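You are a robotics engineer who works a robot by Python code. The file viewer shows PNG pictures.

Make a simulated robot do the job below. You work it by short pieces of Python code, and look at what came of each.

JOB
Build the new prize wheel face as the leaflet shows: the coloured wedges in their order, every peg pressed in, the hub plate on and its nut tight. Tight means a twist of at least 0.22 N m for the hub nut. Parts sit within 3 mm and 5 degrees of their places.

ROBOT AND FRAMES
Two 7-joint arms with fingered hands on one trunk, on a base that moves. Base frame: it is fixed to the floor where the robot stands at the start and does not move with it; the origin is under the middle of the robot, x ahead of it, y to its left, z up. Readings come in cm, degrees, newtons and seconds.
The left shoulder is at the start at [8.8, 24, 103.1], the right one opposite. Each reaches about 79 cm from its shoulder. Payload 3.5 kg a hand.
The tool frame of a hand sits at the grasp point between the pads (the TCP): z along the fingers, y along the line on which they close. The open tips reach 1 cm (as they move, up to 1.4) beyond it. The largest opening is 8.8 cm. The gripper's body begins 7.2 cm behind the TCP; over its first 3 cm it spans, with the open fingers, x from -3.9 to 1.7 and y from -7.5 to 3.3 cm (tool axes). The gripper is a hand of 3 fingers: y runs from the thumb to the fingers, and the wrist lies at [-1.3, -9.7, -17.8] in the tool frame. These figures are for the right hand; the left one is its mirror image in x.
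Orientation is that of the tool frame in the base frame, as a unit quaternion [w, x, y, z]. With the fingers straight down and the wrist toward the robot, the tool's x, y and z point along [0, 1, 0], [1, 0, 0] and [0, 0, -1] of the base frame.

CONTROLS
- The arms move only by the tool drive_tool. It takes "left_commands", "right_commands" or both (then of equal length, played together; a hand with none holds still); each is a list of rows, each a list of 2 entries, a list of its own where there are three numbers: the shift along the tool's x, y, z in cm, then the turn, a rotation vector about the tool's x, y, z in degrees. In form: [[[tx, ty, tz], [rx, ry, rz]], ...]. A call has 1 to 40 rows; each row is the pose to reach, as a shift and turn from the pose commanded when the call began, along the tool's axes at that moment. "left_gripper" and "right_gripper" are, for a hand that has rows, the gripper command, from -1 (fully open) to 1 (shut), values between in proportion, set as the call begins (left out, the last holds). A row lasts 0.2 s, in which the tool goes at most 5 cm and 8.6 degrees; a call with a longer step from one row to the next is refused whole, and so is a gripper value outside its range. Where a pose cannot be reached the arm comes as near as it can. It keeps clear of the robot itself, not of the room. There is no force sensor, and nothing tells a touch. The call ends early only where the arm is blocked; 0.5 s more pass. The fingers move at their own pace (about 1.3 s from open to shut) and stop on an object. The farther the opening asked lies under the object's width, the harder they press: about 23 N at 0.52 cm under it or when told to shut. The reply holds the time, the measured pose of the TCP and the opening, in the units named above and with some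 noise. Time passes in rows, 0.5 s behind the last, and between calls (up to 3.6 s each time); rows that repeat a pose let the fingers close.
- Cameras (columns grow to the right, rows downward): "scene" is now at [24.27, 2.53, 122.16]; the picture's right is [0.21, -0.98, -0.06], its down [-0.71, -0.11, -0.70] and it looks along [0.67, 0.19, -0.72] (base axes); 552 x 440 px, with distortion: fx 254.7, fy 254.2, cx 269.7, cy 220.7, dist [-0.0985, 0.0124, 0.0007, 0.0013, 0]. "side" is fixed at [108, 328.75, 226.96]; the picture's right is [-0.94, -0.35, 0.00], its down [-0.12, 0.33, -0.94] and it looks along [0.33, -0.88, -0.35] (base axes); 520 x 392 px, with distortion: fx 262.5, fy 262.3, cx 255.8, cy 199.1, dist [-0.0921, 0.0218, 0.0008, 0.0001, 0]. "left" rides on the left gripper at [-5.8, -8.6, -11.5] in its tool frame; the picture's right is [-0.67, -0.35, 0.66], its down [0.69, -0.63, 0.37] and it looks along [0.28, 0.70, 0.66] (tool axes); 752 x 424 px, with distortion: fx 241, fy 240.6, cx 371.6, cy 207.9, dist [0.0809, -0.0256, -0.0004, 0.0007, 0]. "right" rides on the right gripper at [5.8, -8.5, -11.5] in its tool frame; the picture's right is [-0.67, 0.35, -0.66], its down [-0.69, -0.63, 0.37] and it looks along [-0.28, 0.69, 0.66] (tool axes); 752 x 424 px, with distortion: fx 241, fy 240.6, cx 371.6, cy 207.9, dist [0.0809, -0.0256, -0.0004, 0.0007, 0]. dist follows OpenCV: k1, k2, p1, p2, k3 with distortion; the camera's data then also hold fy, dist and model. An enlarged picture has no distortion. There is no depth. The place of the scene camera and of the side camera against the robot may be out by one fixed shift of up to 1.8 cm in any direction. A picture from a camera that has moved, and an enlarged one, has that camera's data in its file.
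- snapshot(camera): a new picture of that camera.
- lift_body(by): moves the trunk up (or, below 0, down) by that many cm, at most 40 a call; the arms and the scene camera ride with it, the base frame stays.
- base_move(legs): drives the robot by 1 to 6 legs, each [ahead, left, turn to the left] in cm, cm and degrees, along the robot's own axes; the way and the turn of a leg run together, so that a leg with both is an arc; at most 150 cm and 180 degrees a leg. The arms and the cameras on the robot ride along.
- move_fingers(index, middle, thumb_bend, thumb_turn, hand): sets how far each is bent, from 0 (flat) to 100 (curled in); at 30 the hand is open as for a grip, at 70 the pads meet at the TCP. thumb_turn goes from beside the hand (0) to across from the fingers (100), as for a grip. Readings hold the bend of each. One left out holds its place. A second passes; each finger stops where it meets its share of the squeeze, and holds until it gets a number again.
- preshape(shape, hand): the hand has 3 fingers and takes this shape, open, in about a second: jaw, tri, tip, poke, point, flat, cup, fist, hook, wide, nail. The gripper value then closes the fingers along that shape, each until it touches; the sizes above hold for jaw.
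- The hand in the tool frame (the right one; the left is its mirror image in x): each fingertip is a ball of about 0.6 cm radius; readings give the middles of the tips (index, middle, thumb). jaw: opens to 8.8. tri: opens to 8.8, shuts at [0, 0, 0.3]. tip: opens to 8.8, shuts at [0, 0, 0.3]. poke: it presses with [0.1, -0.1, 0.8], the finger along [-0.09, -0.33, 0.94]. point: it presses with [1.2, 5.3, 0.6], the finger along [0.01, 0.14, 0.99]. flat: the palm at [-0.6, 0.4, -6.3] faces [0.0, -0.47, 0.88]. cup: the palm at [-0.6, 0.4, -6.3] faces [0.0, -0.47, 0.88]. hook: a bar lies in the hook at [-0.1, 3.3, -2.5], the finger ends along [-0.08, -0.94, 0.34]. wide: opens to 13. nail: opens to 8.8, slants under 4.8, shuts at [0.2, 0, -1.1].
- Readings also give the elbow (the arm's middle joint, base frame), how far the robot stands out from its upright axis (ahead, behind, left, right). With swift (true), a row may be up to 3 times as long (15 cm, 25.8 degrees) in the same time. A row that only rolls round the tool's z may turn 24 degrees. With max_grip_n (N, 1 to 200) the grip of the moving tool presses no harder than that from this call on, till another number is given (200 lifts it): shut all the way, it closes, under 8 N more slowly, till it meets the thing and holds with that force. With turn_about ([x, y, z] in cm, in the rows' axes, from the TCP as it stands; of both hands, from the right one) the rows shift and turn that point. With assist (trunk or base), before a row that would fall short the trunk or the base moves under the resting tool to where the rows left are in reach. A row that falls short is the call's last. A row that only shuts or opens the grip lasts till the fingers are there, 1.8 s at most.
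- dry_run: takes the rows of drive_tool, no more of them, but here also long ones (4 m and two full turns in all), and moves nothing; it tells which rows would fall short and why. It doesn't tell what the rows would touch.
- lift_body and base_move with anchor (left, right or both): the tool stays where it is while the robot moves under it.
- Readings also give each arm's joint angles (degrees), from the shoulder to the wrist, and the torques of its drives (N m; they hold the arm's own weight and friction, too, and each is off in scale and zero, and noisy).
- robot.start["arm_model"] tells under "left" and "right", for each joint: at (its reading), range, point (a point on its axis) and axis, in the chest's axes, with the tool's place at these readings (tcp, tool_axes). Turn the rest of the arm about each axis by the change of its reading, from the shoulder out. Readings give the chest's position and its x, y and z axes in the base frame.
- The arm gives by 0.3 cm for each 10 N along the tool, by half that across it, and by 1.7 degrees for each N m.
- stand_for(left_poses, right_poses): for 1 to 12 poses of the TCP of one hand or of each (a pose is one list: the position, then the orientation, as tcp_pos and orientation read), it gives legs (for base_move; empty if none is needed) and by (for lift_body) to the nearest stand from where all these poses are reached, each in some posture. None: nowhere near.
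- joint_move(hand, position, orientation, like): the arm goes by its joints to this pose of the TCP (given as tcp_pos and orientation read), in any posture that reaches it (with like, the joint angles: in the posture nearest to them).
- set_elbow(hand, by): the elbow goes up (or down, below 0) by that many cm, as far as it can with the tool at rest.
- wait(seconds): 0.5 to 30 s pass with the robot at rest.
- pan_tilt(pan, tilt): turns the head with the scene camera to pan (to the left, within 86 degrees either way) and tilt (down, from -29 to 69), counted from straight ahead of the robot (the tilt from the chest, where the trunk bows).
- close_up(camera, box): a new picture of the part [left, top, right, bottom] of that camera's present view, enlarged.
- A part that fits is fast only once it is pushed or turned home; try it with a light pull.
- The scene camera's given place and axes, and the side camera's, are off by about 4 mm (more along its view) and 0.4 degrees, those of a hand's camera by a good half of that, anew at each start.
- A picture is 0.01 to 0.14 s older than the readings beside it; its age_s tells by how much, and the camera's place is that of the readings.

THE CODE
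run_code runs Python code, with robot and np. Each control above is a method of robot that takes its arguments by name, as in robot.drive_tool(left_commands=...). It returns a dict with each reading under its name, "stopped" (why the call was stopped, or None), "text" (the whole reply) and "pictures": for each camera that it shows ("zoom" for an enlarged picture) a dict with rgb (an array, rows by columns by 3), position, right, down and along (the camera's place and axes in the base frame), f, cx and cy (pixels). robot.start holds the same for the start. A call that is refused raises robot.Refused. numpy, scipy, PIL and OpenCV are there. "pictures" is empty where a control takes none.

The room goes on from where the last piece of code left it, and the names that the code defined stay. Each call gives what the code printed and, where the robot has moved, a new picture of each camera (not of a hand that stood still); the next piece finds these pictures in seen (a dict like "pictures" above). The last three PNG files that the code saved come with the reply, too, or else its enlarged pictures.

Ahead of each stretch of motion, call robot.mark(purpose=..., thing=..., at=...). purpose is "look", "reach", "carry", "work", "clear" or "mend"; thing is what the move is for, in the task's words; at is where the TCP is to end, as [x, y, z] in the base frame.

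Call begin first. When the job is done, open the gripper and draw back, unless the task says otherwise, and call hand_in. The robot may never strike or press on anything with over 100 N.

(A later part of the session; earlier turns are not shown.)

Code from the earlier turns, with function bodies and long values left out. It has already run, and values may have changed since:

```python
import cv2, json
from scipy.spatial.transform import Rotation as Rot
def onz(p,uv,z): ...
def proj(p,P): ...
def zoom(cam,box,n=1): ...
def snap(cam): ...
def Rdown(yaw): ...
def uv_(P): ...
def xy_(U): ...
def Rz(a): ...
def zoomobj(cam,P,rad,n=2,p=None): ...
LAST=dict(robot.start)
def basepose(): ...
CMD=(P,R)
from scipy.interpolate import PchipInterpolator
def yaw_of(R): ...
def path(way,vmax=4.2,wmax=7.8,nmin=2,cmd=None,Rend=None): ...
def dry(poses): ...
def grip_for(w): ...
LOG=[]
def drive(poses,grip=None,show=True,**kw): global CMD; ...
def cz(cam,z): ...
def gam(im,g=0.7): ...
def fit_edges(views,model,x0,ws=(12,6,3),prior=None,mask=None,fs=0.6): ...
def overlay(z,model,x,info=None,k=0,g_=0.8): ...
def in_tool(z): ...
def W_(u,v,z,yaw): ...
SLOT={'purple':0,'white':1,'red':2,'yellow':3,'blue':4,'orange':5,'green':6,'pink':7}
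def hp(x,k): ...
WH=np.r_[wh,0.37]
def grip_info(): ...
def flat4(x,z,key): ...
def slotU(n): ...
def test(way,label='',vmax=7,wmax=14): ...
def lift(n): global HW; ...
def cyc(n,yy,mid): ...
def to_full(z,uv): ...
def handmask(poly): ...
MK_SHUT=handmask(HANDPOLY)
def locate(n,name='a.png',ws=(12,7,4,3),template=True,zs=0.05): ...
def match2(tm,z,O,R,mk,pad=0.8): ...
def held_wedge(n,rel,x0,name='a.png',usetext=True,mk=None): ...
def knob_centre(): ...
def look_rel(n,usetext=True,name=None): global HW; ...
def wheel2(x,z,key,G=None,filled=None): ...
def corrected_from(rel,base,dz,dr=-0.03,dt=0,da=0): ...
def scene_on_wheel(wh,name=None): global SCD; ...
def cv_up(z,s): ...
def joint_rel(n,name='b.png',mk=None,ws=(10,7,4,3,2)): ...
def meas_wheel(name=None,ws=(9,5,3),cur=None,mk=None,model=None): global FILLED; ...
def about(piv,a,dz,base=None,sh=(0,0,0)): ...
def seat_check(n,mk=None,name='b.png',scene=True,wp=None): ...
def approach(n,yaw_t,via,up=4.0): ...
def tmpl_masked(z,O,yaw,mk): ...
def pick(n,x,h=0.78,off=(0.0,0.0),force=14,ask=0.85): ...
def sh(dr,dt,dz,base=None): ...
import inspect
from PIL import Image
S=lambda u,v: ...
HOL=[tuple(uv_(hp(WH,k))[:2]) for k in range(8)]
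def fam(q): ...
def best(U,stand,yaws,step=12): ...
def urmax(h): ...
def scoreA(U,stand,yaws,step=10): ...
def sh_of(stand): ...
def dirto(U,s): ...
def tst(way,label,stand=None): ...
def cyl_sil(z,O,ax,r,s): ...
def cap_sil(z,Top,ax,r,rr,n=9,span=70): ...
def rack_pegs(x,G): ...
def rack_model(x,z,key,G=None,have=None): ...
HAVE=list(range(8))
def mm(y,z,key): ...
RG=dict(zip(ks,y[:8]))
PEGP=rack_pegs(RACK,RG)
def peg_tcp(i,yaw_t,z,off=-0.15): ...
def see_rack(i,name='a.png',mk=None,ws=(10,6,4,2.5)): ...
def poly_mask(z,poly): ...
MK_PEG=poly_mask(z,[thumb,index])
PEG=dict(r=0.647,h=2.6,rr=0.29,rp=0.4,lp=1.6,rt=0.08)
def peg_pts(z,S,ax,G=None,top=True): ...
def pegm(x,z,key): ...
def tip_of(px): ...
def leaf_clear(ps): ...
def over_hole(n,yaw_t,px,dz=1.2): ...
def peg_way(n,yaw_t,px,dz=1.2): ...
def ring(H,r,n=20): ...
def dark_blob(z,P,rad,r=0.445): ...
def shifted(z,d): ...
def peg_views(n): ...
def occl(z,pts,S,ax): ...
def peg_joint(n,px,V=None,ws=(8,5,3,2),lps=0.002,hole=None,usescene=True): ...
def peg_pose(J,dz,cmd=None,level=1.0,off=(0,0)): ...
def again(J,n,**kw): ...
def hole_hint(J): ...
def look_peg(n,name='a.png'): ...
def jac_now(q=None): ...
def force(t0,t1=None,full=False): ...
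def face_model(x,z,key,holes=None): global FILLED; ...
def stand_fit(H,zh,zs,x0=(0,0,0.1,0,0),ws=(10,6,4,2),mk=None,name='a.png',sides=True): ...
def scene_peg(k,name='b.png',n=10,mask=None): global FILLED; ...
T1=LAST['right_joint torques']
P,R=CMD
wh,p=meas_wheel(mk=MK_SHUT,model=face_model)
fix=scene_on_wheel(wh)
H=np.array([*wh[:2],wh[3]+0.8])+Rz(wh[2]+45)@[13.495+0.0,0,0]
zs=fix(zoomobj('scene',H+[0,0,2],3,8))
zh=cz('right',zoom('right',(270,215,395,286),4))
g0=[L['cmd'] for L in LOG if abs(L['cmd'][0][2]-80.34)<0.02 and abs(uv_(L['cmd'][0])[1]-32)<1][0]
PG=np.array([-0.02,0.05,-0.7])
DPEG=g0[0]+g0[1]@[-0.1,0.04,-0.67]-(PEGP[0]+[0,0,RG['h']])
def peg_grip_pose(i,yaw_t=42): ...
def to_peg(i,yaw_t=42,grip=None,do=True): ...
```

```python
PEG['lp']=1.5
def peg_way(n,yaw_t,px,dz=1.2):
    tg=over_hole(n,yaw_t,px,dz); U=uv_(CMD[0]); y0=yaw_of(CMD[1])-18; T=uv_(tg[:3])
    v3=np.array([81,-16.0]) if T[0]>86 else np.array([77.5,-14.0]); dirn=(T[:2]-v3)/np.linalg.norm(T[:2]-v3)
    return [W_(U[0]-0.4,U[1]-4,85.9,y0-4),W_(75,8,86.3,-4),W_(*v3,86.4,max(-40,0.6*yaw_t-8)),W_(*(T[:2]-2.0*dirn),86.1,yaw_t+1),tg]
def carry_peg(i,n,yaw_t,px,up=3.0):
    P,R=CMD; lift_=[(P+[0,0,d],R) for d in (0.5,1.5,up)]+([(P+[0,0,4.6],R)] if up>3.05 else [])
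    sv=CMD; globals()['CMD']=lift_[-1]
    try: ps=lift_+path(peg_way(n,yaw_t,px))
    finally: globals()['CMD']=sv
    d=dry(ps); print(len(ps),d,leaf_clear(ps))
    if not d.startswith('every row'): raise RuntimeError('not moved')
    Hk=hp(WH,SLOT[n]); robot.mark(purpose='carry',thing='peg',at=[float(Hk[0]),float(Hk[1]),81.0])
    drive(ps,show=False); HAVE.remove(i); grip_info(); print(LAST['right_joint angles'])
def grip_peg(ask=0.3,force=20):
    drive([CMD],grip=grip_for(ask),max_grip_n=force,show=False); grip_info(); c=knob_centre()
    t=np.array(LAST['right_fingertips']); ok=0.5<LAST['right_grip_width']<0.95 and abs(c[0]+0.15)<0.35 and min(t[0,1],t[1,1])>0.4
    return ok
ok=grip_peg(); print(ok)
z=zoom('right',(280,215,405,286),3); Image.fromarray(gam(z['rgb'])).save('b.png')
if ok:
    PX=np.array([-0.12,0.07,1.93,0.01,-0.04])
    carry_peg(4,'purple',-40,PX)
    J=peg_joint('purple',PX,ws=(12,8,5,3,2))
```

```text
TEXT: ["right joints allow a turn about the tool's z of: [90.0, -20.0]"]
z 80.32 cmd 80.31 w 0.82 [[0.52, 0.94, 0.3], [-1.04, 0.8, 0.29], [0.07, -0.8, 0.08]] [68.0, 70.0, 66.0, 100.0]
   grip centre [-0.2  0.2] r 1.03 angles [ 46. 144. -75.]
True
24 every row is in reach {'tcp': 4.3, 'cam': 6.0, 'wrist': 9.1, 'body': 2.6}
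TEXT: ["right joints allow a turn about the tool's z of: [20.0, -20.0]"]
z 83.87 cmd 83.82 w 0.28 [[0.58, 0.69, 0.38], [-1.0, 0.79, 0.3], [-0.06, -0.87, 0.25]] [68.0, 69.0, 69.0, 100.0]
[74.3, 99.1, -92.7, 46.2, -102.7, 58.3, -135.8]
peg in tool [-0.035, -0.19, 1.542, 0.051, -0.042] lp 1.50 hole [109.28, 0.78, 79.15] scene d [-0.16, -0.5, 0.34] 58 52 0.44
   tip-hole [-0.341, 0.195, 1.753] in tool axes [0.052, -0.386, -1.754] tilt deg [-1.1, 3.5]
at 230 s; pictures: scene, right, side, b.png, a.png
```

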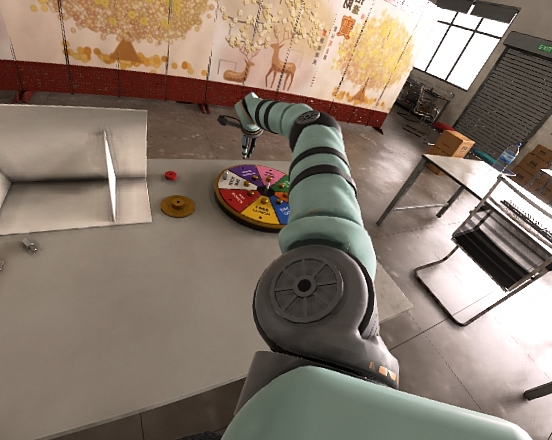

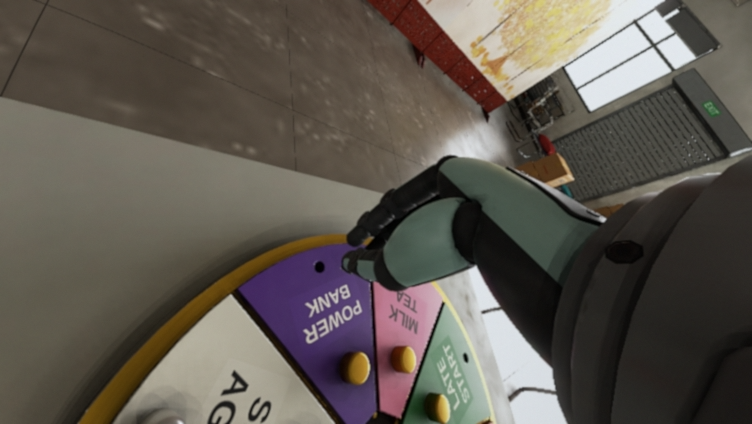

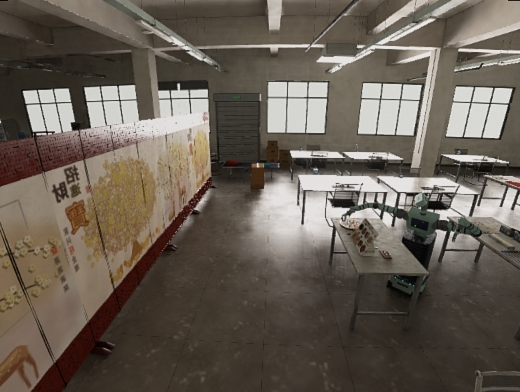

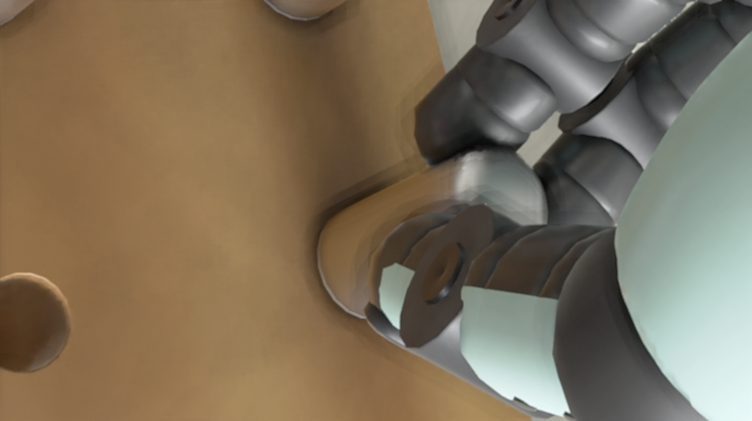

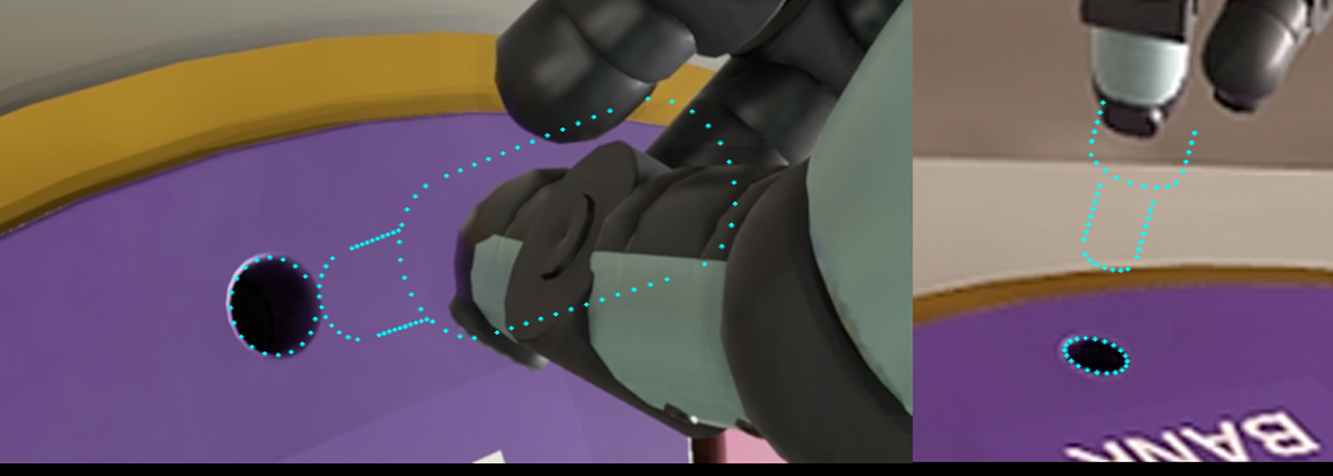

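```python
ps=snap('scene'); z=zoom('scene',(0,205,92,279),6); Image.fromarray(cv2.resize(gam(z['rgb']),None,fx=1.7,fy=1.7,interpolation=cv2.INTER_CUBIC)).save('a.png')
Pd=onz(cz('scene',ps),[30,245],77.0); print(Pd,uv_(Pd))
p2=snap('side'); c=proj(p2,np.array([*xy_([78,28]),78])); zs=zoom('side',(c[0]-14,c[1]-10.5,c[0]+14,c[1]+10.5),6); Image.fromarray(cv2.resize(gam(zs['rgb']),None,fx=1.7,fy=1.7,interpolation=cv2.INTER_CUBIC)).save('b.png')
for L in LOG[-12:]: print(L['r']['right_grip_width'],L['r']['right_fingertips'],L['r']['right_bend'])
```

```text
[69.27 46.86 77.  ] [80.36 23.16 77.  ]
0.7 [[0.55, 0.57, 0.24], [-0.89, 0.93, 0.34], [-0.12, -0.89, 0.26]] [71.0, 68.0, 67.0, 100.0]
0.65 [[0.36, 0.5, 0.19], [-0.69, 0.92, 0.34], [-0.14, -0.81, 0.22]] [71.0, 67.0, 67.0, 100.0]
0.65 [[0.34, 0.56, 0.22], [-0.65, 1.08, 0.29], [-0.14, -0.81, 0.22]] [71.0, 67.0, 67.0, 100.0]
0.4 [[0.43, 0.18, 0.09], [-1.29, 0.81, 0.3], [0.18, -0.46, 0.14]] [72.0, 68.0, 68.0, 100.0]
2.8 [[0.53, 2.02, 0.28], [-0.97, 2.04, 0.32], [-0.02, -1.98, 0.16]] [58.0, 58.0, 58.0, 100.0]
2.83 [[0.49, 1.88, 0.25], [-0.97, 2.04, 0.32], [-0.02, -1.98, 0.16]] [58.0, 58.0, 58.0, 100.0]
0.01 [[0.52, 0.27, 0.31], [-0.86, 0.01, 0.2], [-0.03, -0.22, 0.18]] [71.0, 72.0, 70.0, 100.0]
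0.01 [[0.48, 0.0, 0.13], [-1.15, -0.03, 0.24], [-0.22, 0.41, -0.09]] [71.0, 72.0, 70.0, 100.0]
0.01 [[0.59, 0.0, 0.24], [-0.77, 0.0, 0.18], [0.01, 0.35, -0.05]] [72.0, 72.0, 70.0, 100.0]
2.79 [[0.48, 1.9, 0.26], [-0.91, 1.99, 0.29], [-0.02, -1.99, 0.23]] [58.0, 58.0, 58.0, 100.0]
0.82 [[0.52, 0.94, 0.3], [-1.04, 0.8, 0.29], [0.07, -0.8, 0.08]] [68.0, 70.0, 66.0, 100.0]
0.28 [[0.58, 0.69, 0.38], [-1.0, 0.79, 0.3], [-0.06, -0.87, 0.25]] [68.0, 69.0, 69.0, 100.0]
at 230 s; pictures: a.png, b.png
```

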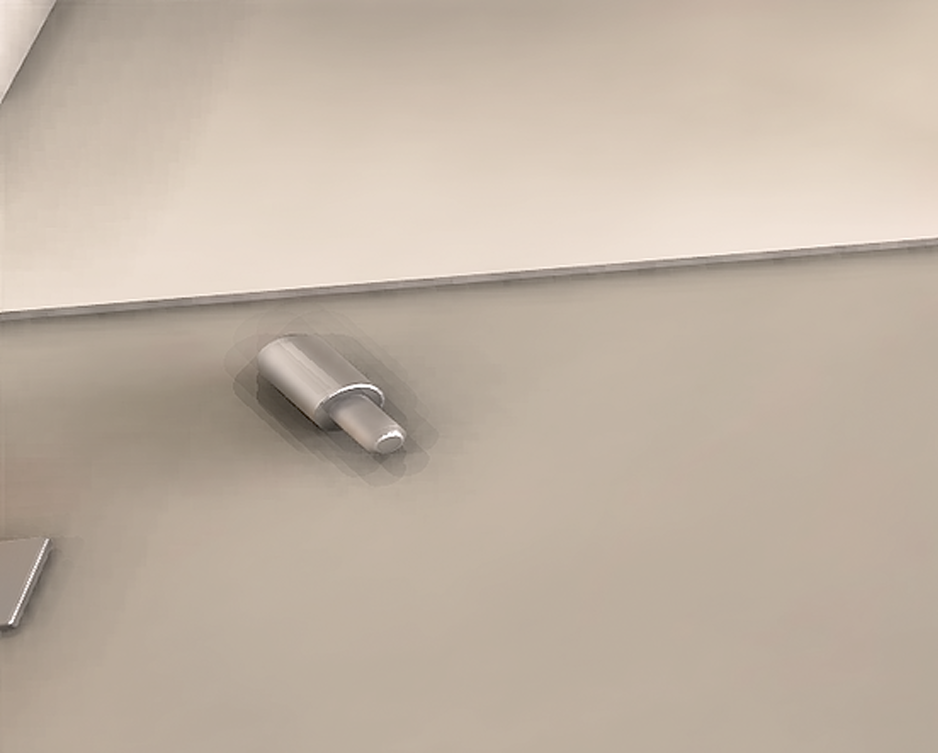

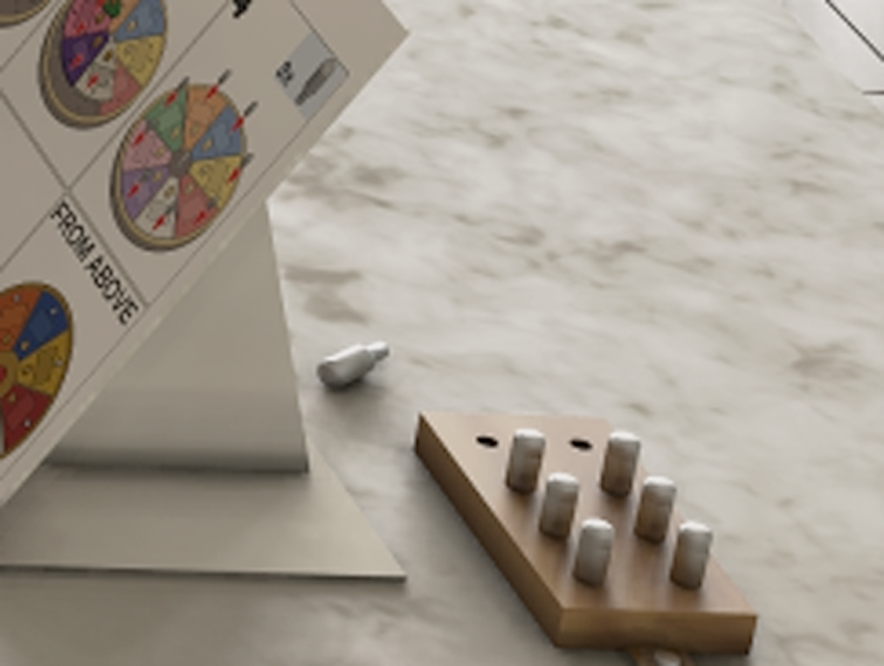

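```python
fix=scene_on_wheel(WH)
zs=fix(zoom('scene',(0,205,92,279),8)); ZT0=76.35
a=onz(zs,np.array([283,352])/1.7,ZT0+0.65); b=onz(zs,np.array([390,440])/1.7,ZT0+0.65); print(uv_(a),uv_(b),np.linalg.norm(a-b))
def lying_model(x,z,key):
    ax=Rz(x[2])@[1,0,0]; S=np.array([x[0],x[1],x[3]]); return (*peg_pts(z,S,ax),None)
ang=np.degrees(np.arctan2(*(b-a)[1::-1])); S0=b-(b-a)/np.linalg.norm(b-a)*1.5
x,info=fit_edges([zs],lying_model,[S0[0],S0[1],ang,ZT0+0.65],ws=(8,5,3,2),prior=lambda y:[(y[3]-ZT0-0.65)/0.01]); print(x,uv_(x[:2]),x[2]-18,info['n'],info['inl'],info['rms'])
LY=x
z2=cv_up(zs,2); Image.fromarray(overlay(z2,lying_model,x)[250:650,100:700]).save('a.png')
zl=fix(zoom('scene',(0,95,184,243),4)); Image.fromarray(cv2.resize(gam(zl['rgb']),None,fx=1.8,fy=1.8,interpolation=cv2.INTER_CUBIC)).save('b.png')
c=proj(p2,np.array([*xy_([90,20]),88])); zsd=zoom('side',(c[0]-26,c[1]-19.5,c[0]+26,c[1]+19.5),6); Image.fromarray(cv2.resize(gam(zsd['rgb']),None,fx=1.8,fy=1.8,interpolation=cv2.INTER_CUBIC)).save('c.png')
```

```text
scene on wheel [ 0.13  0.38 -0.32  0.04  0.06  0.  ] 118 115 0.27
[82.04 24.18 77.  ] [78.74 21.73 77.  ] 4.1102497428785885
[  69.03   46.23 -127.13   77.  ] [79.94 22.64] -145.1347488912085 62 55 0.4141955888344072
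at 230 s; pictures: a.png, b.png, c.png
```

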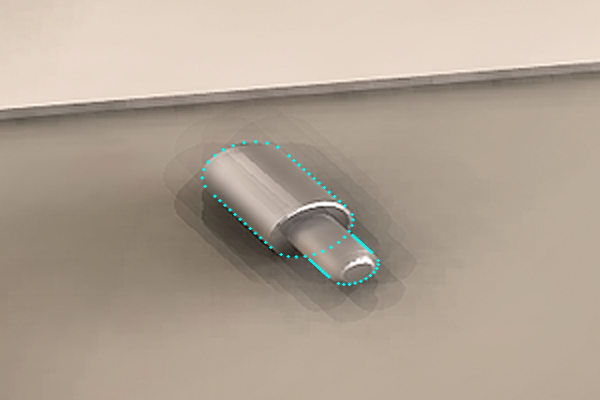

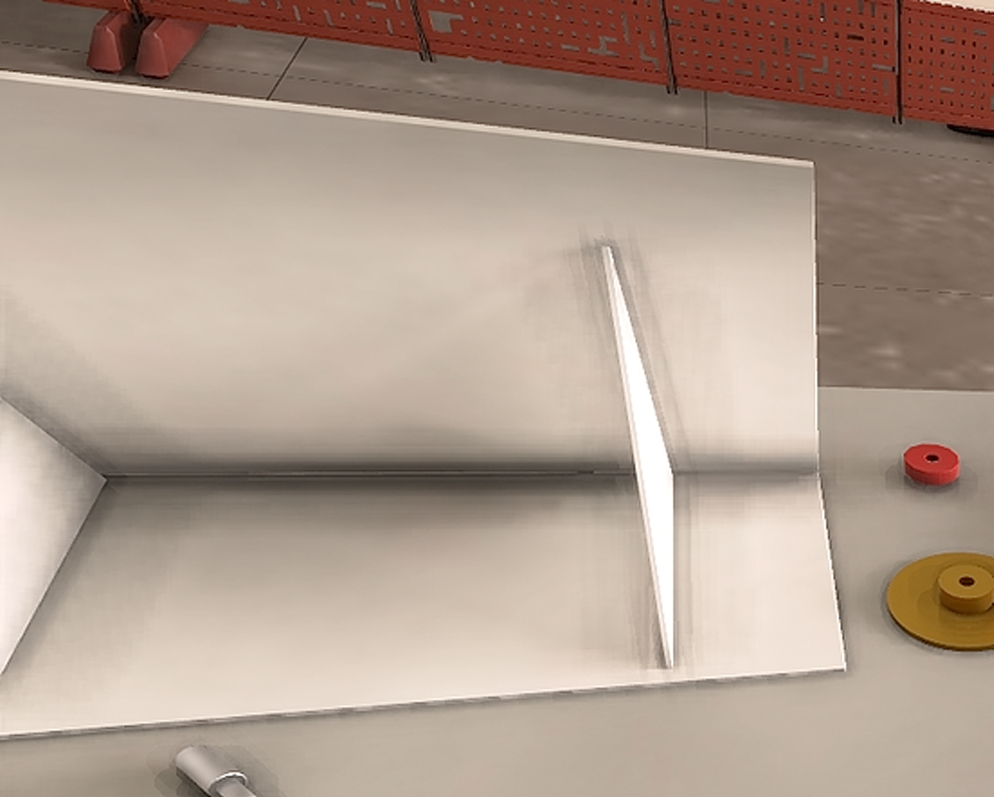

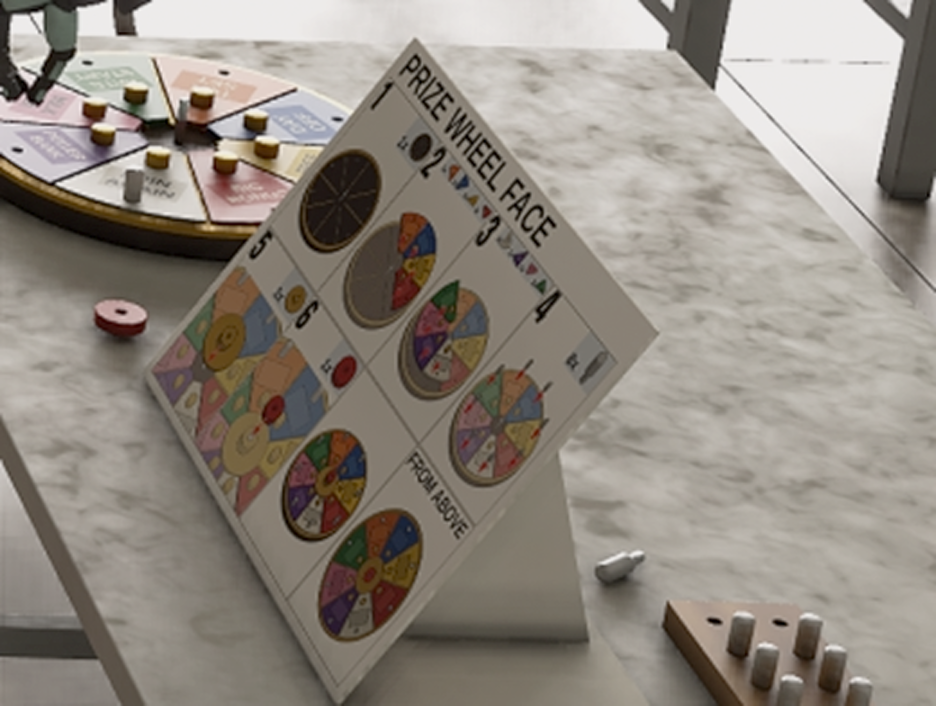

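```python
from scipy.spatial.transform import Slerp, RotationSpline
def path6(way,vmax=4.2,wmax=7.8,cmd=None,nmin=2):
    """way: list of (P,R); smooth path with easing"""
    W=[cmd or CMD]+list(way); Ps=np.array([w[0] for w in W]); Rs_=Rot.from_matrix(np.array([w[1] for w in W]))
    seg=np.maximum(np.linalg.norm(np.diff(Ps,axis=0),axis=1)/vmax,np.degrees((Rs_[1:]*Rs_[:-1].inv()).magnitude())/wmax); s=np.r_[0,np.cumsum(np.maximum(seg,1e-3))]
    q=Rs_.as_quat()
    for i in range(1,len(q)):
        if q[i]@q[i-1]<0: q[i]*=-1
    f=PchipInterpolator(s,Ps,axis=0); g=PchipInterpolator(s,q,axis=0); ss=np.linspace(0,s[-1],500); Q=f(ss); Rr=Rot.from_quat(g(ss))
    c=np.r_[0,np.cumsum(np.maximum(np.linalg.norm(np.diff(Q,axis=0),axis=1)/vmax,np.degrees((Rr[1:]*Rr[:-1].inv()).magnitude())/wmax)+1e-9)]
    n=max(nmin,int(np.ceil(c[-1]+(1 if c[-1]>2 else 0)))); w=np.ones(n)
    if n>2: w[0]=w[-1]=0.55
    si=np.interp(np.cumsum(w)/w.sum()*c[-1],c,ss); return [(f(t),Rot.from_quat(g(t)).as_matrix()) for t in si]
def Rlean(yaw_t,lean): return Rdown(yaw_t+18)@Rot.from_euler('y',-lean,degrees=True).as_matrix()
def T_(u,v,z,yaw_t,lean=0): return np.array([*xy_([u,v]),z]),Rlean(yaw_t,lean)
def rebase6(w,new,old=None):
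    old=basepose() if old is None else old; U=uv_(w[0]); Rr=Rz(old[2]-new[2]); d=Rr@[U[0]-new[0],U[1]-new[1],0]
    return np.array([*xy_([old[0]+d[0],old[1]+d[1]]),U[2]]),Rr@w[1]
def tst6(way,stand=None,vmax=10,wmax=18):
    if stand is not None: way=[rebase6(w,stand) for w in way]
    ps=path6(way,vmax,wmax); d=dry(ps[:40]); import re; m=re.search(r'row (\d+):',d)
    return 'ok' if d.startswith('every row') else 'F%s/%d %s'%(m.group(1) if m else '?',len(ps),d[d.find('(row'):][8:70])
R=Rlean(-55,20); print('x,y,z axes (table)',[uv_(R[:,i]).round(2).tolist() for i in range(3)])
def side_pose(U,z,phi,lean):
    # tool z points along phi (table), pitched down by lean; tool x up
    return T_(U[0],U[1],z,phi-90,lean-90)
R=side_pose((0,0),0,0,20)[1]; print([uv_(R[:,i]).round(2).tolist() for i in range(3)])
for st in [None,(16.6,0,45),(16.6,4,45),(16.4,6,35)]:
    print('stand',st)
    for yw,ln in [(-55,20),(-45,20),(-55,0),(-40,0)]:
        pre=[T_(81,-16,86,-35),T_(75,5,86,-40),T_(78,21,84,yw,ln/2),T_(81,23.4,80,yw,ln),T_(81,23.4,77.3,yw,ln)]
        print('  pick',yw,ln,tst6(pre,st))
    pre=[T_(81,-16,86,-35),T_(75,5,86,-40),T_(78,21,84,-45,10),T_(74,5,84,-50,0)]
    for nm,U in (('red',HOL[2]),('yellow',HOL[3]),('blue',HOL[4]),('orange',HOL[5])):
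        print('  ',nm,[(phi,tst6(pre+[T_(76,-10,86,(-50+phi-90)/2,-35),side_pose(U,86,phi,20),side_pose(U,81,phi,20)],st)[:30]) for phi in (20,0,-20,-40)])
Image.new('RGB',(8,8)).save('t.png')
```

```text
x,y,z axes (table) [[0.77, 0.54, -0.34], [0.57, -0.82, 0.0], [-0.28, -0.2, -0.94]]
[[0.34, 0.0, 0.94], [0.0, -1.0, 0.0], [0.94, 0.0, -0.34]]
stand None
  pick -55 20 F9/9 the arm is stretched; short by 3.6 cm and 2.0 degrees; the las
  pick -45 20 F9/9 the arm is stretched; short by 0.9 cm and 1.0 degrees; the las
  pick -55 0 ok
  pick -40 0 ok
   red [(20, 'F12/15  joint 4, 5 at its end '), (0, 'F12/15  joint 3, 4, 5 at its e'), (-20, 'F13/16  joint 3, 5 at its end '), (-40, 'ok')]
   yellow [(20, 'F12/15  joint 4, 5 at its end '), (0, 'F12/15  joint 3, 4, 5 at its e'), (-20, 'F13/16  joint 3, 5 at its end '), (-40, 'F13/16  joint 3, 5 at its end ')]
   blue [(20, 'F11/15  joint 4, 5 at its end '), (0, 'F12/16  joint 3, 4, 5 at its e'), (-20, 'F12/16  joint 3, 5 at its end '), (-40, 'F13/16  joint 3, 5 at its end ')]
   orange [(20, 'F11/16  joint 4, 5 at its end '), (0, 'F12/17  joint 3, 4, 5 at its e'), (-20, 'F12/17  joint 3, 5 at its end '), (-40, 'F13/17  joint 3, 5 at its end ')]
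stand (16.6, 0, 45)
  pick -55 20 ok
  pick -45 20 ok
  pick -55 0 ok
  pick -40 0 ok
   red [(20, 'F11/14  joint 4 at its end (1 '), (0, 'F12/15  joint 2, 4 at its end '), (-20, 'ok'), (-40, 'F12/16  joint 3, 5 at its end ')]
   yellow [(20, 'F11/14  joint 4 at its end (1 '), (0, 'F12/15  joint 2, 4 at its end '), (-20, 'ok'), (-40, 'F12/16  joint 3, 5 at its end ')]
   blue [(20, 'F11/15  joint 4 at its end (1 '), (0, 'F11/15  joint 2, 4 at its end '), (-20, 'F13/16  joint 2, 4 at its end '), (-40, 'F12/16  joint 3, 5 at its end ')]
   orange [(20, 'F11/16  joint 4 at its end (1 '), (0, 'F11/16  joint 2, 4 at its end '), (-20, 'F15/17  joint 2, 5 at its end '), (-40, 'F12/17  joint 3, 5 at its end ')]
stand (16.6, 4, 45)
  pick -55 20 ok
  pick -45 20 ok
  pick -55 0 ok
  pick -40 0 ok
   red [(20, 'F10/14  joint 4 at its end (1 '), (0, 'F11/15  joint 2, 4 at its end '), (-20, 'F11/15  joint 2, 4 at its end '), (-40, 'ok')]
   yellow [(20, 'F10/14  joint 4 at its end (1 '), (0, 'F11/15  joint 2, 4 at its end '), (-20, 'F12/15  joint 2, 4 at its end '), (-40, 'ok')]
   blue [(20, 'F11/15  joint 2, 4 at its end '), (0, 'F11/15  joint 2, 4 at its end '), (-20, 'F12/16  joint 2, 4 at its end '), (-40, 'ok')]
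   orange [(20, 'F11/16  joint 2, 4 at its end '), (0, 'F11/16  joint 2, 4 at its end '), (-20, 'F12/16  joint 2, 4 at its end '), (-40, 'ok')]
stand (16.4, 6, 35)
  pick -55 20 ok
  pick -45 20 ok
  pick -55 0 ok
  pick -40 0 ok
   red [(20, 'F12/14  joint 4, 5 at its end '), (0, 'F13/15  joint 2, 5 at its end '), (-20, 'F11/15  joint 3, 5 at its end '), (-40, 'F12/16  joint 3, 5 at its end ')]
   yellow [(20, 'F12/14  joint 2, 4 at its end '), (0, 'F13/15  joint 2, 4, 5 at its e'), (-20, 'F11/15  joint 3, 5 at its end '), (-40, 'F12/16  joint 3, 5 at its end ')]
   blue [(20, 'F12/15  joint 2, 4 at its end '), (0, 'F12/15  joint 2, 4, 5 at its e'), (-20, 'F12/16  joint 3, 5 at its end '), (-40, 'F12/16  joint 3, 5 at its end ')]
   orange [(20, 'F12/16  joint 2, 4, 5 at its e'), (0, 'F12/16  joint 2, 5 at its end '), (-20, 'F12/17  joint 3, 5 at its end '), (-40, 'F12/17  joint 3, 5 at its end ')]
at 230 s; pictures: scene, side, t.png
```

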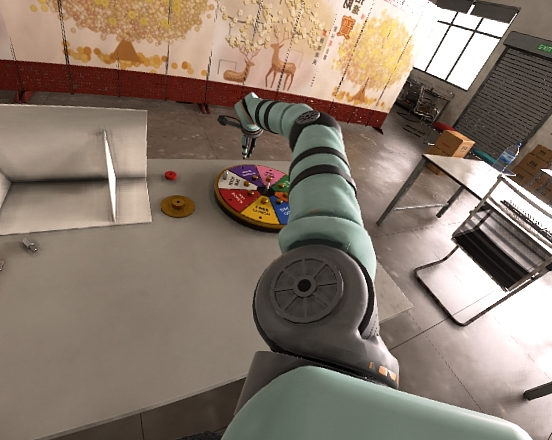

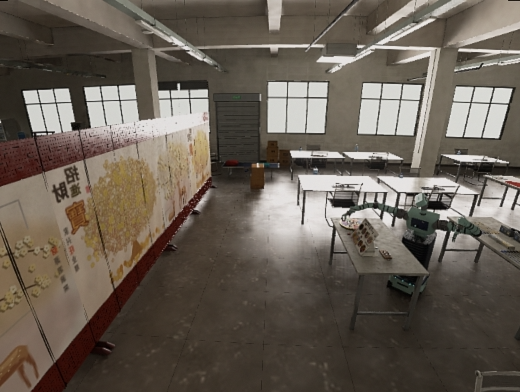

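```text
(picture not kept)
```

```python
PG=np.array([-0.13,0.05,-0.75])
k=to_peg(1,grip=grip_for(2.7))
```

```text
23 every row is in reach {'tcp': 6.1, 'cam': 6.0, 'wrist': 11.6, 'body': 5.5}
TEXT: ["right joints allow a turn about the tool's z of: [80.0, -30.0]"]
z 80.28 cmd 80.26 w 2.83 [[0.48, 1.86, 0.28], [-1.02, 2.0, 0.24], [0.02, -2.03, 0.16]] [58.0, 58.0, 57.0, 100.0]
[92.6, 45.7, -75.4, 79.7, -148.4, 76.4, -134.6]
rack [60.98 59.02 17.09 78.33] 101 95 0.38 peg top in tool [-0.28  0.08 -0.66] tool tilt [-0.02 -0.16 -0.  ]
at 236 s; pictures: scene, right, side, a.png
```

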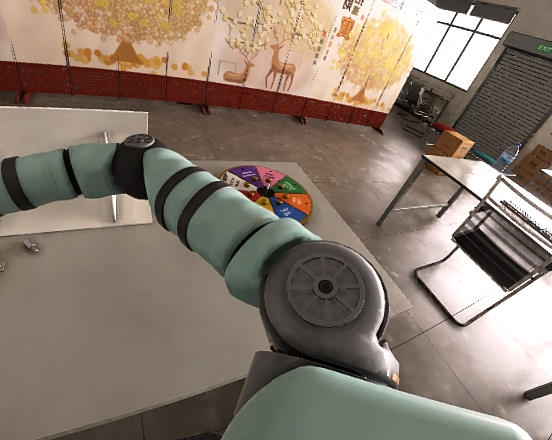

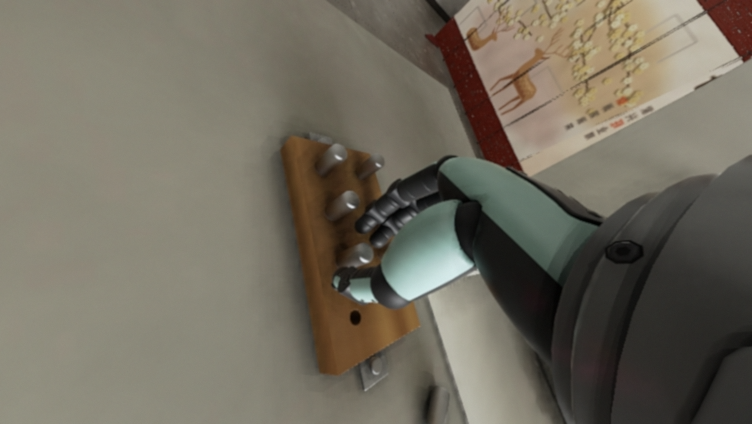

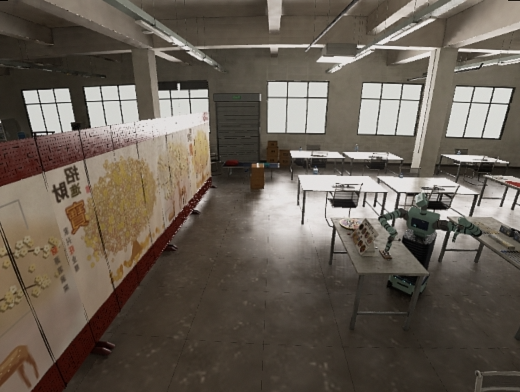

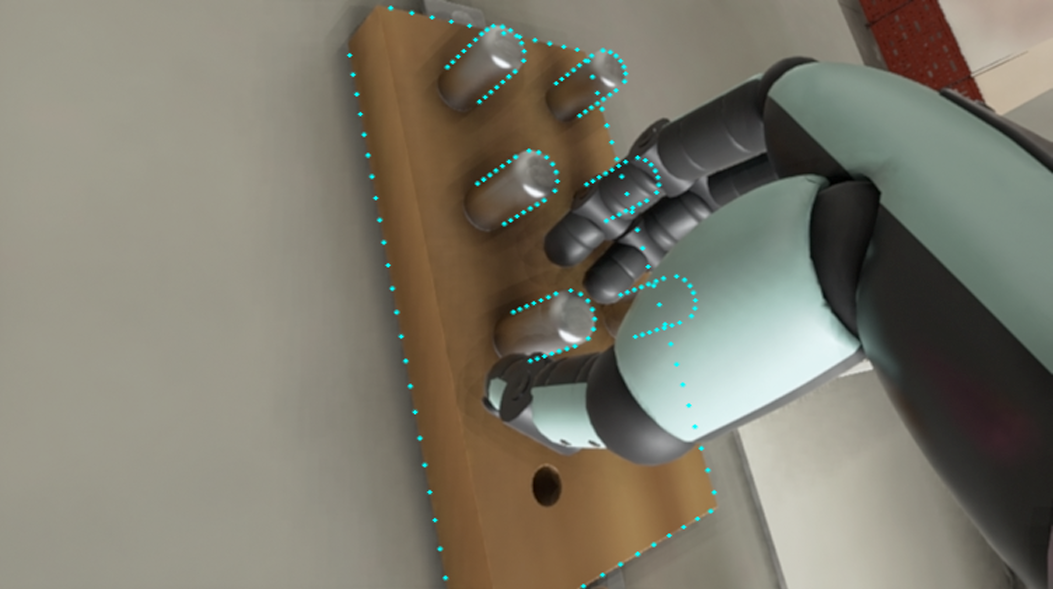

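```python
def centre_on(k,tol=0.1):
    if abs(k[0]-PG[0])>tol or abs(k[1]-PG[1])>0.25:
        drive([(CMD[0]+CMD[1]@[k[0]-PG[0],k[1]-PG[1],0],CMD[1])],show=False); return True
    return False
if centre_on(k): top,Pt,Rt,x=see_rack(1,name=None); k=Rt.T@(top-Pt)
drive([CMD],grip=grip_for(0.78),max_grip_n=12,show=False); grip_info(); c=knob_centre()
def in_fingers(px,name='a.png',pin_out=True,ws=(10,6,4,2.5),zsig=0.05):
    zt=in_tool(zoom('right',(280,215,405,286),4)); x0=np.array(px,float)
    def model(x,z,key):
        P,Tn=peg_pts(z,x[:3],np.array([x[3],x[4],1.0]))
        if not pin_out: keep=np.r_[0:37,68:79]; P,Tn=P[keep],Tn[keep]
        return P,Tn,None
    x,info=fit_edges([zt],model,x0,ws=ws,mask=MK_PEG,prior=lambda y:(y-x0)/[0.15,0.15,zsig,0.1,0.1]*0.5)
    ax=np.array([x[3],x[4],1.0]); print('peg in tool',x.round(3).tolist(),'at tips',(x[:3]-ax*(x[2]-0.3)).round(2).tolist(),info['n'],info['inl'],round(info['rms'],2))
    if name: Image.fromarray(overlay(zt,model,x)).save(name)
    return x
PX=in_fingers([k[0],k[1],k[2]+2.6,0,0],'b.png',pin_out=False)
```

```text
TEXT: ["right joints allow a turn about the tool's z of: [80.0, -30.0]"]
rack [60.97 59.12 17.05 78.34] 110 103 0.43 peg top in tool [-0.05  0.03 -0.68] tool tilt [-0.14 -0.09  0.  ]
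TEXT: ["right joints allow a turn about the tool's z of: [80.0, -30.0]"]
z 80.28 cmd 80.26 w 1.11 [[0.48, 0.97, 0.28], [-0.87, 0.88, 0.3], [0.01, -0.97, 0.21]] [69.0, 68.0, 65.0, 100.0]
   grip centre [-0.14  0.09] r 1.07 angles [ 55. 133. -82.]
peg in tool [-0.115, 0.02, 1.873, 0.006, -0.042] at tips [-0.12, 0.09, 0.3] 25 24 0.34
at 238 s; pictures: scene, right, side, b.png
```

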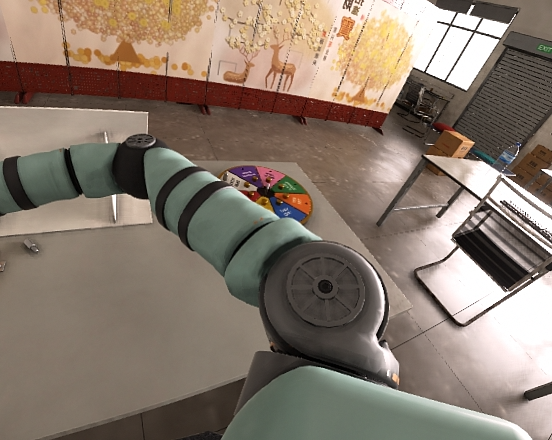

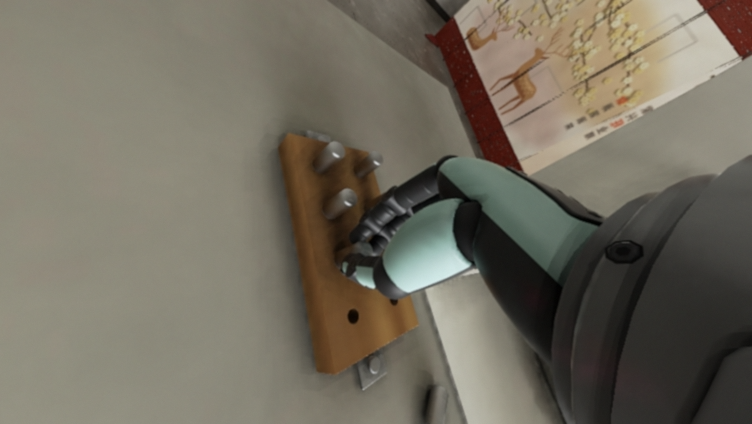

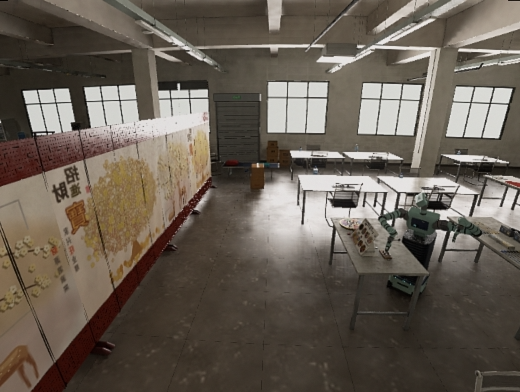

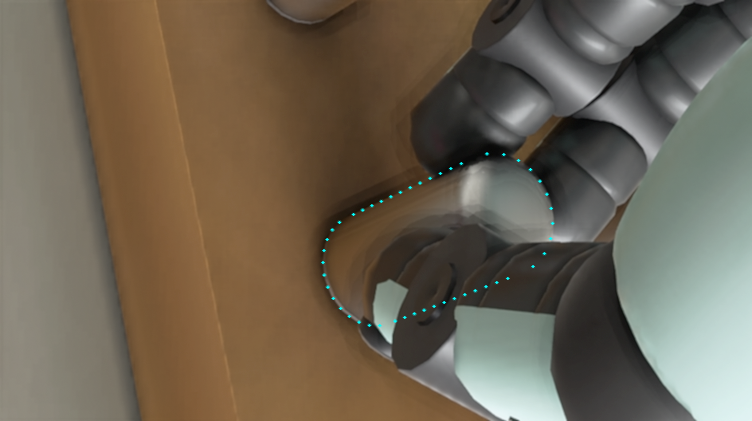

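```python
Hk=hp(WH,SLOT['purple']); robot.mark(purpose='carry',thing='peg',at=[float(Hk[0]),float(Hk[1]),81.0])
P,R=CMD; drive([(P+[0,0,d],R) for d in (0.5,1.3,2.3,3.4)],show=False); grip_info(); knob_centre(); HAVE.remove(1)
PX=in_fingers(PX,'b.png')
```

```text
TEXT: ["right joints allow a turn about the tool's z of: [80.0, -30.0]"]
z 83.47 cmd 83.66 w 0.8 [[0.55, 0.72, 0.29], [-0.87, 0.88, 0.3], [-0.02, -1.12, 0.21]] [68.0, 68.0, 66.0, 100.0]
   grip centre [-0.25 -0.04] r 1.11 angles [ 43. 124. -78.]
peg in tool [-0.191, 0.005, 1.897, -0.034, 0.006] at tips [-0.14, -0.0, 0.3] 48 44 0.26
at 240 s; pictures: scene, right, side, b.png
```

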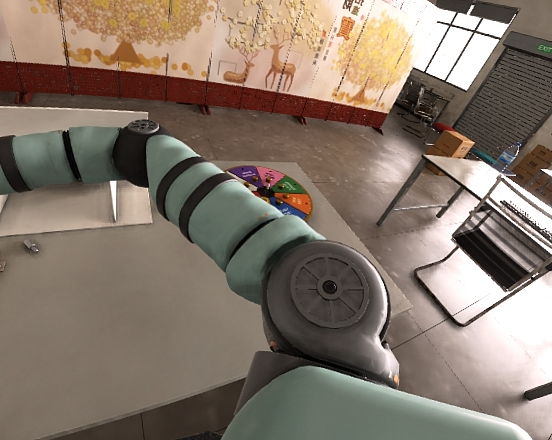

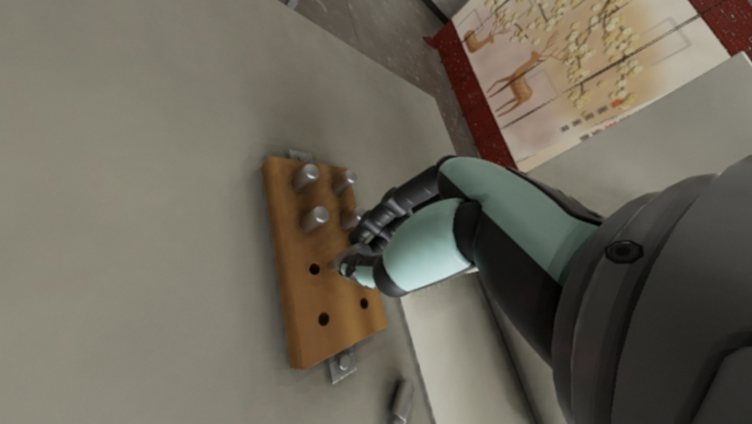

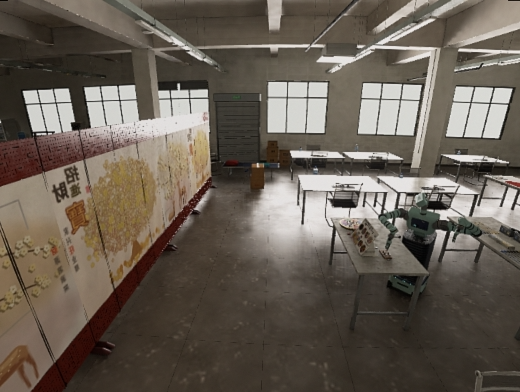

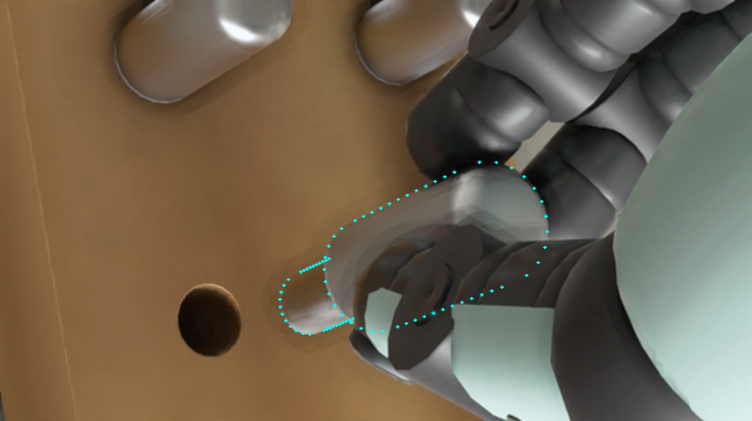

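```python
zl1=cz('right',zoom('right',(340,353,465,424),4)); top,Pt,Rt,xr1=see_rack(2,name=None,mk=MK_SHUT); LYV=[(zl1,xr1)]
def carry_peg(n,yaw_t,px,vmax=3.8,wmax=7):
    ps=path(peg_way(n,yaw_t,px),vmax=vmax,wmax=wmax); d=dry(ps); print(len(ps),d,leaf_clear(ps))
    if not d.startswith('every row'): raise RuntimeError('not moved')
    drive(ps,show=False); grip_info(); print(LAST['right_joint angles'])
carry_peg('purple',-40,PX)
J=peg_joint('purple',PX,ws=(12,8,5,3,2))
```

```text
rack [61.19 59.03 17.01 78.45] 108 106 0.35 peg top in tool [2.7  2.45 2.67] tool tilt [-0.07 -0.2  -0.  ]
24 every row is in reach {'tcp': 6.1, 'cam': 6.0, 'wrist': 11.6, 'body': 5.6}
TEXT: ["right joints allow a turn about the tool's z of: [20.0, -20.0]"]
z 83.7 cmd 83.79 w 0.67 [[0.49, 0.85, 0.28], [-0.88, 1.0, 0.45], [-0.09, -1.14, 0.26]] [68.0, 66.0, 67.0, 100.0]
[75.6, 98.6, -94.3, 45.7, -102.4, 58.1, -135.8]
peg in tool [-0.169, 0.138, 2.342, 0.049, -0.055] lp 1.50 hole [109.29, 0.72, 78.82] scene d [-1.33, -0.41, 0.72] 103 87 0.5
   tip-hole [-0.056, 0.282, 1.172] in tool axes [0.241, -0.156, -1.172] tilt deg [-1.8, 3.8]
at 246 s; pictures: scene, right, side, a.png
```

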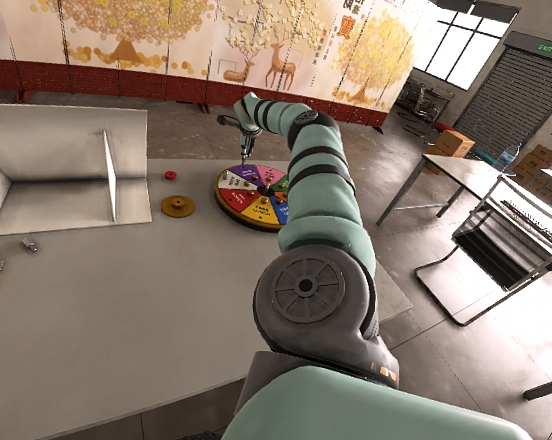

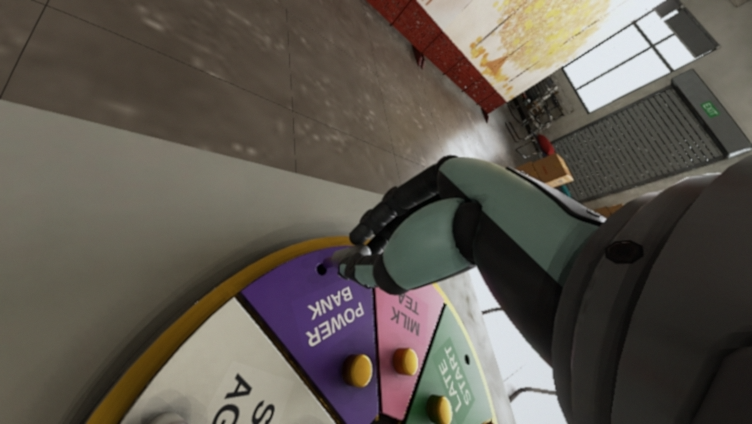

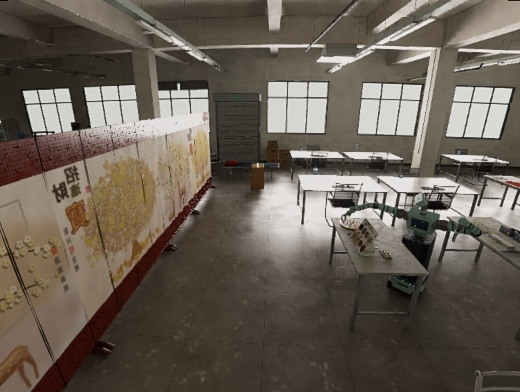

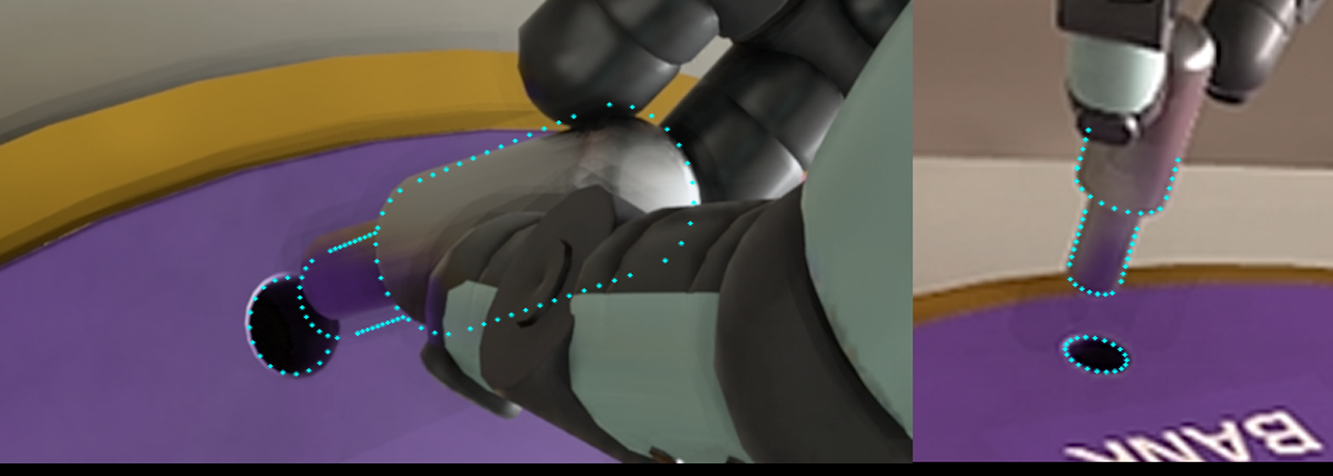

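```python
V=peg_views('purple')
Image.fromarray(cv2.resize(gam(V[2]['rgb']),None,fx=1.5,fy=1.5,interpolation=cv2.INTER_CUBIC)).save('b.png')
import io,contextlib
def peg_multi(n,px,V=None,hole=None,starts=None):
    V=V or peg_views(n); res=[]
    starts=starts or [(dz,tx,ty) for dz in (0,0.25,0.5) for tx,ty in ((0,0),(0.07,0),(0,0.07),(0.07,0.07),(-0.06,0),(0,-0.06))]
    for dz,tx,ty in starts:
        p=np.array(px,float)+[1.7*tx,1.7*ty,dz,tx,ty]
        with contextlib.redirect_stdout(io.StringIO()): J=peg_joint(n,p,V,hole=hole,ws=(7,4,2.5),draw=False)
        res.append(J)
    res.sort(key=lambda J:-(J['info']['inl']-5*J['info']['rms'])); print([(J['info']['inl'],J['px'].round(2).tolist()) for J in res[:4]])
    return peg_joint(n,res[0]['px'],V,hole=hole,ws=(3,2))
src=inspect.getsource(peg_joint).replace("usescene=True):","usescene=True,draw=True):").replace("    A=overlay(zh,model,x)[90:,100:]","    out=dict(x=x,S=S,ax=ax,H=H,tip=tip,Pt=Pt,Rt=Rt,d=x[8:11],px=x[:5],info=info)\n    if not draw: return out\n    RES=out\n    A=overlay(zh,model,x)[90:,100:]").replace("    return dict(x=x,S=S,ax=ax,H=H,tip=tip,Pt=Pt,Rt=Rt,d=x[8:11],px=x[:5])","    return RES").replace("0.15,0.15,0.06,0.08,0.08,0.3,0.3,0.08,0.4,0.4,0.4","0.15,0.15,0.25,0.08,0.08,0.3,0.3,0.06,0.4,0.4,0.4")
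exec(src); PJSRC=src
J=peg_multi('purple',PX,V)
```

```text
[(124, [-0.19, 0.3, 2.53, 0.08, 0.01]), (121, [-0.07, 0.09, 2.17, 0.08, 0.01]), (120, [-0.03, 0.03, 2.06, 0.08, 0.02]), (120, [-0.07, 0.09, 2.16, 0.08, 0.01])]
peg in tool [-0.212, 0.334, 2.58, 0.088, 0.003] lp 1.50 hole [109.15, 0.93, 79.24] scene d [-0.09, -0.32, 0.35] 105 96 0.44
   tip-hole [0.352, -0.015, 0.519] in tool axes [0.116, 0.333, -0.519] tilt deg [2.0, 4.6]
at 246 s; pictures: b.png, a.png
```

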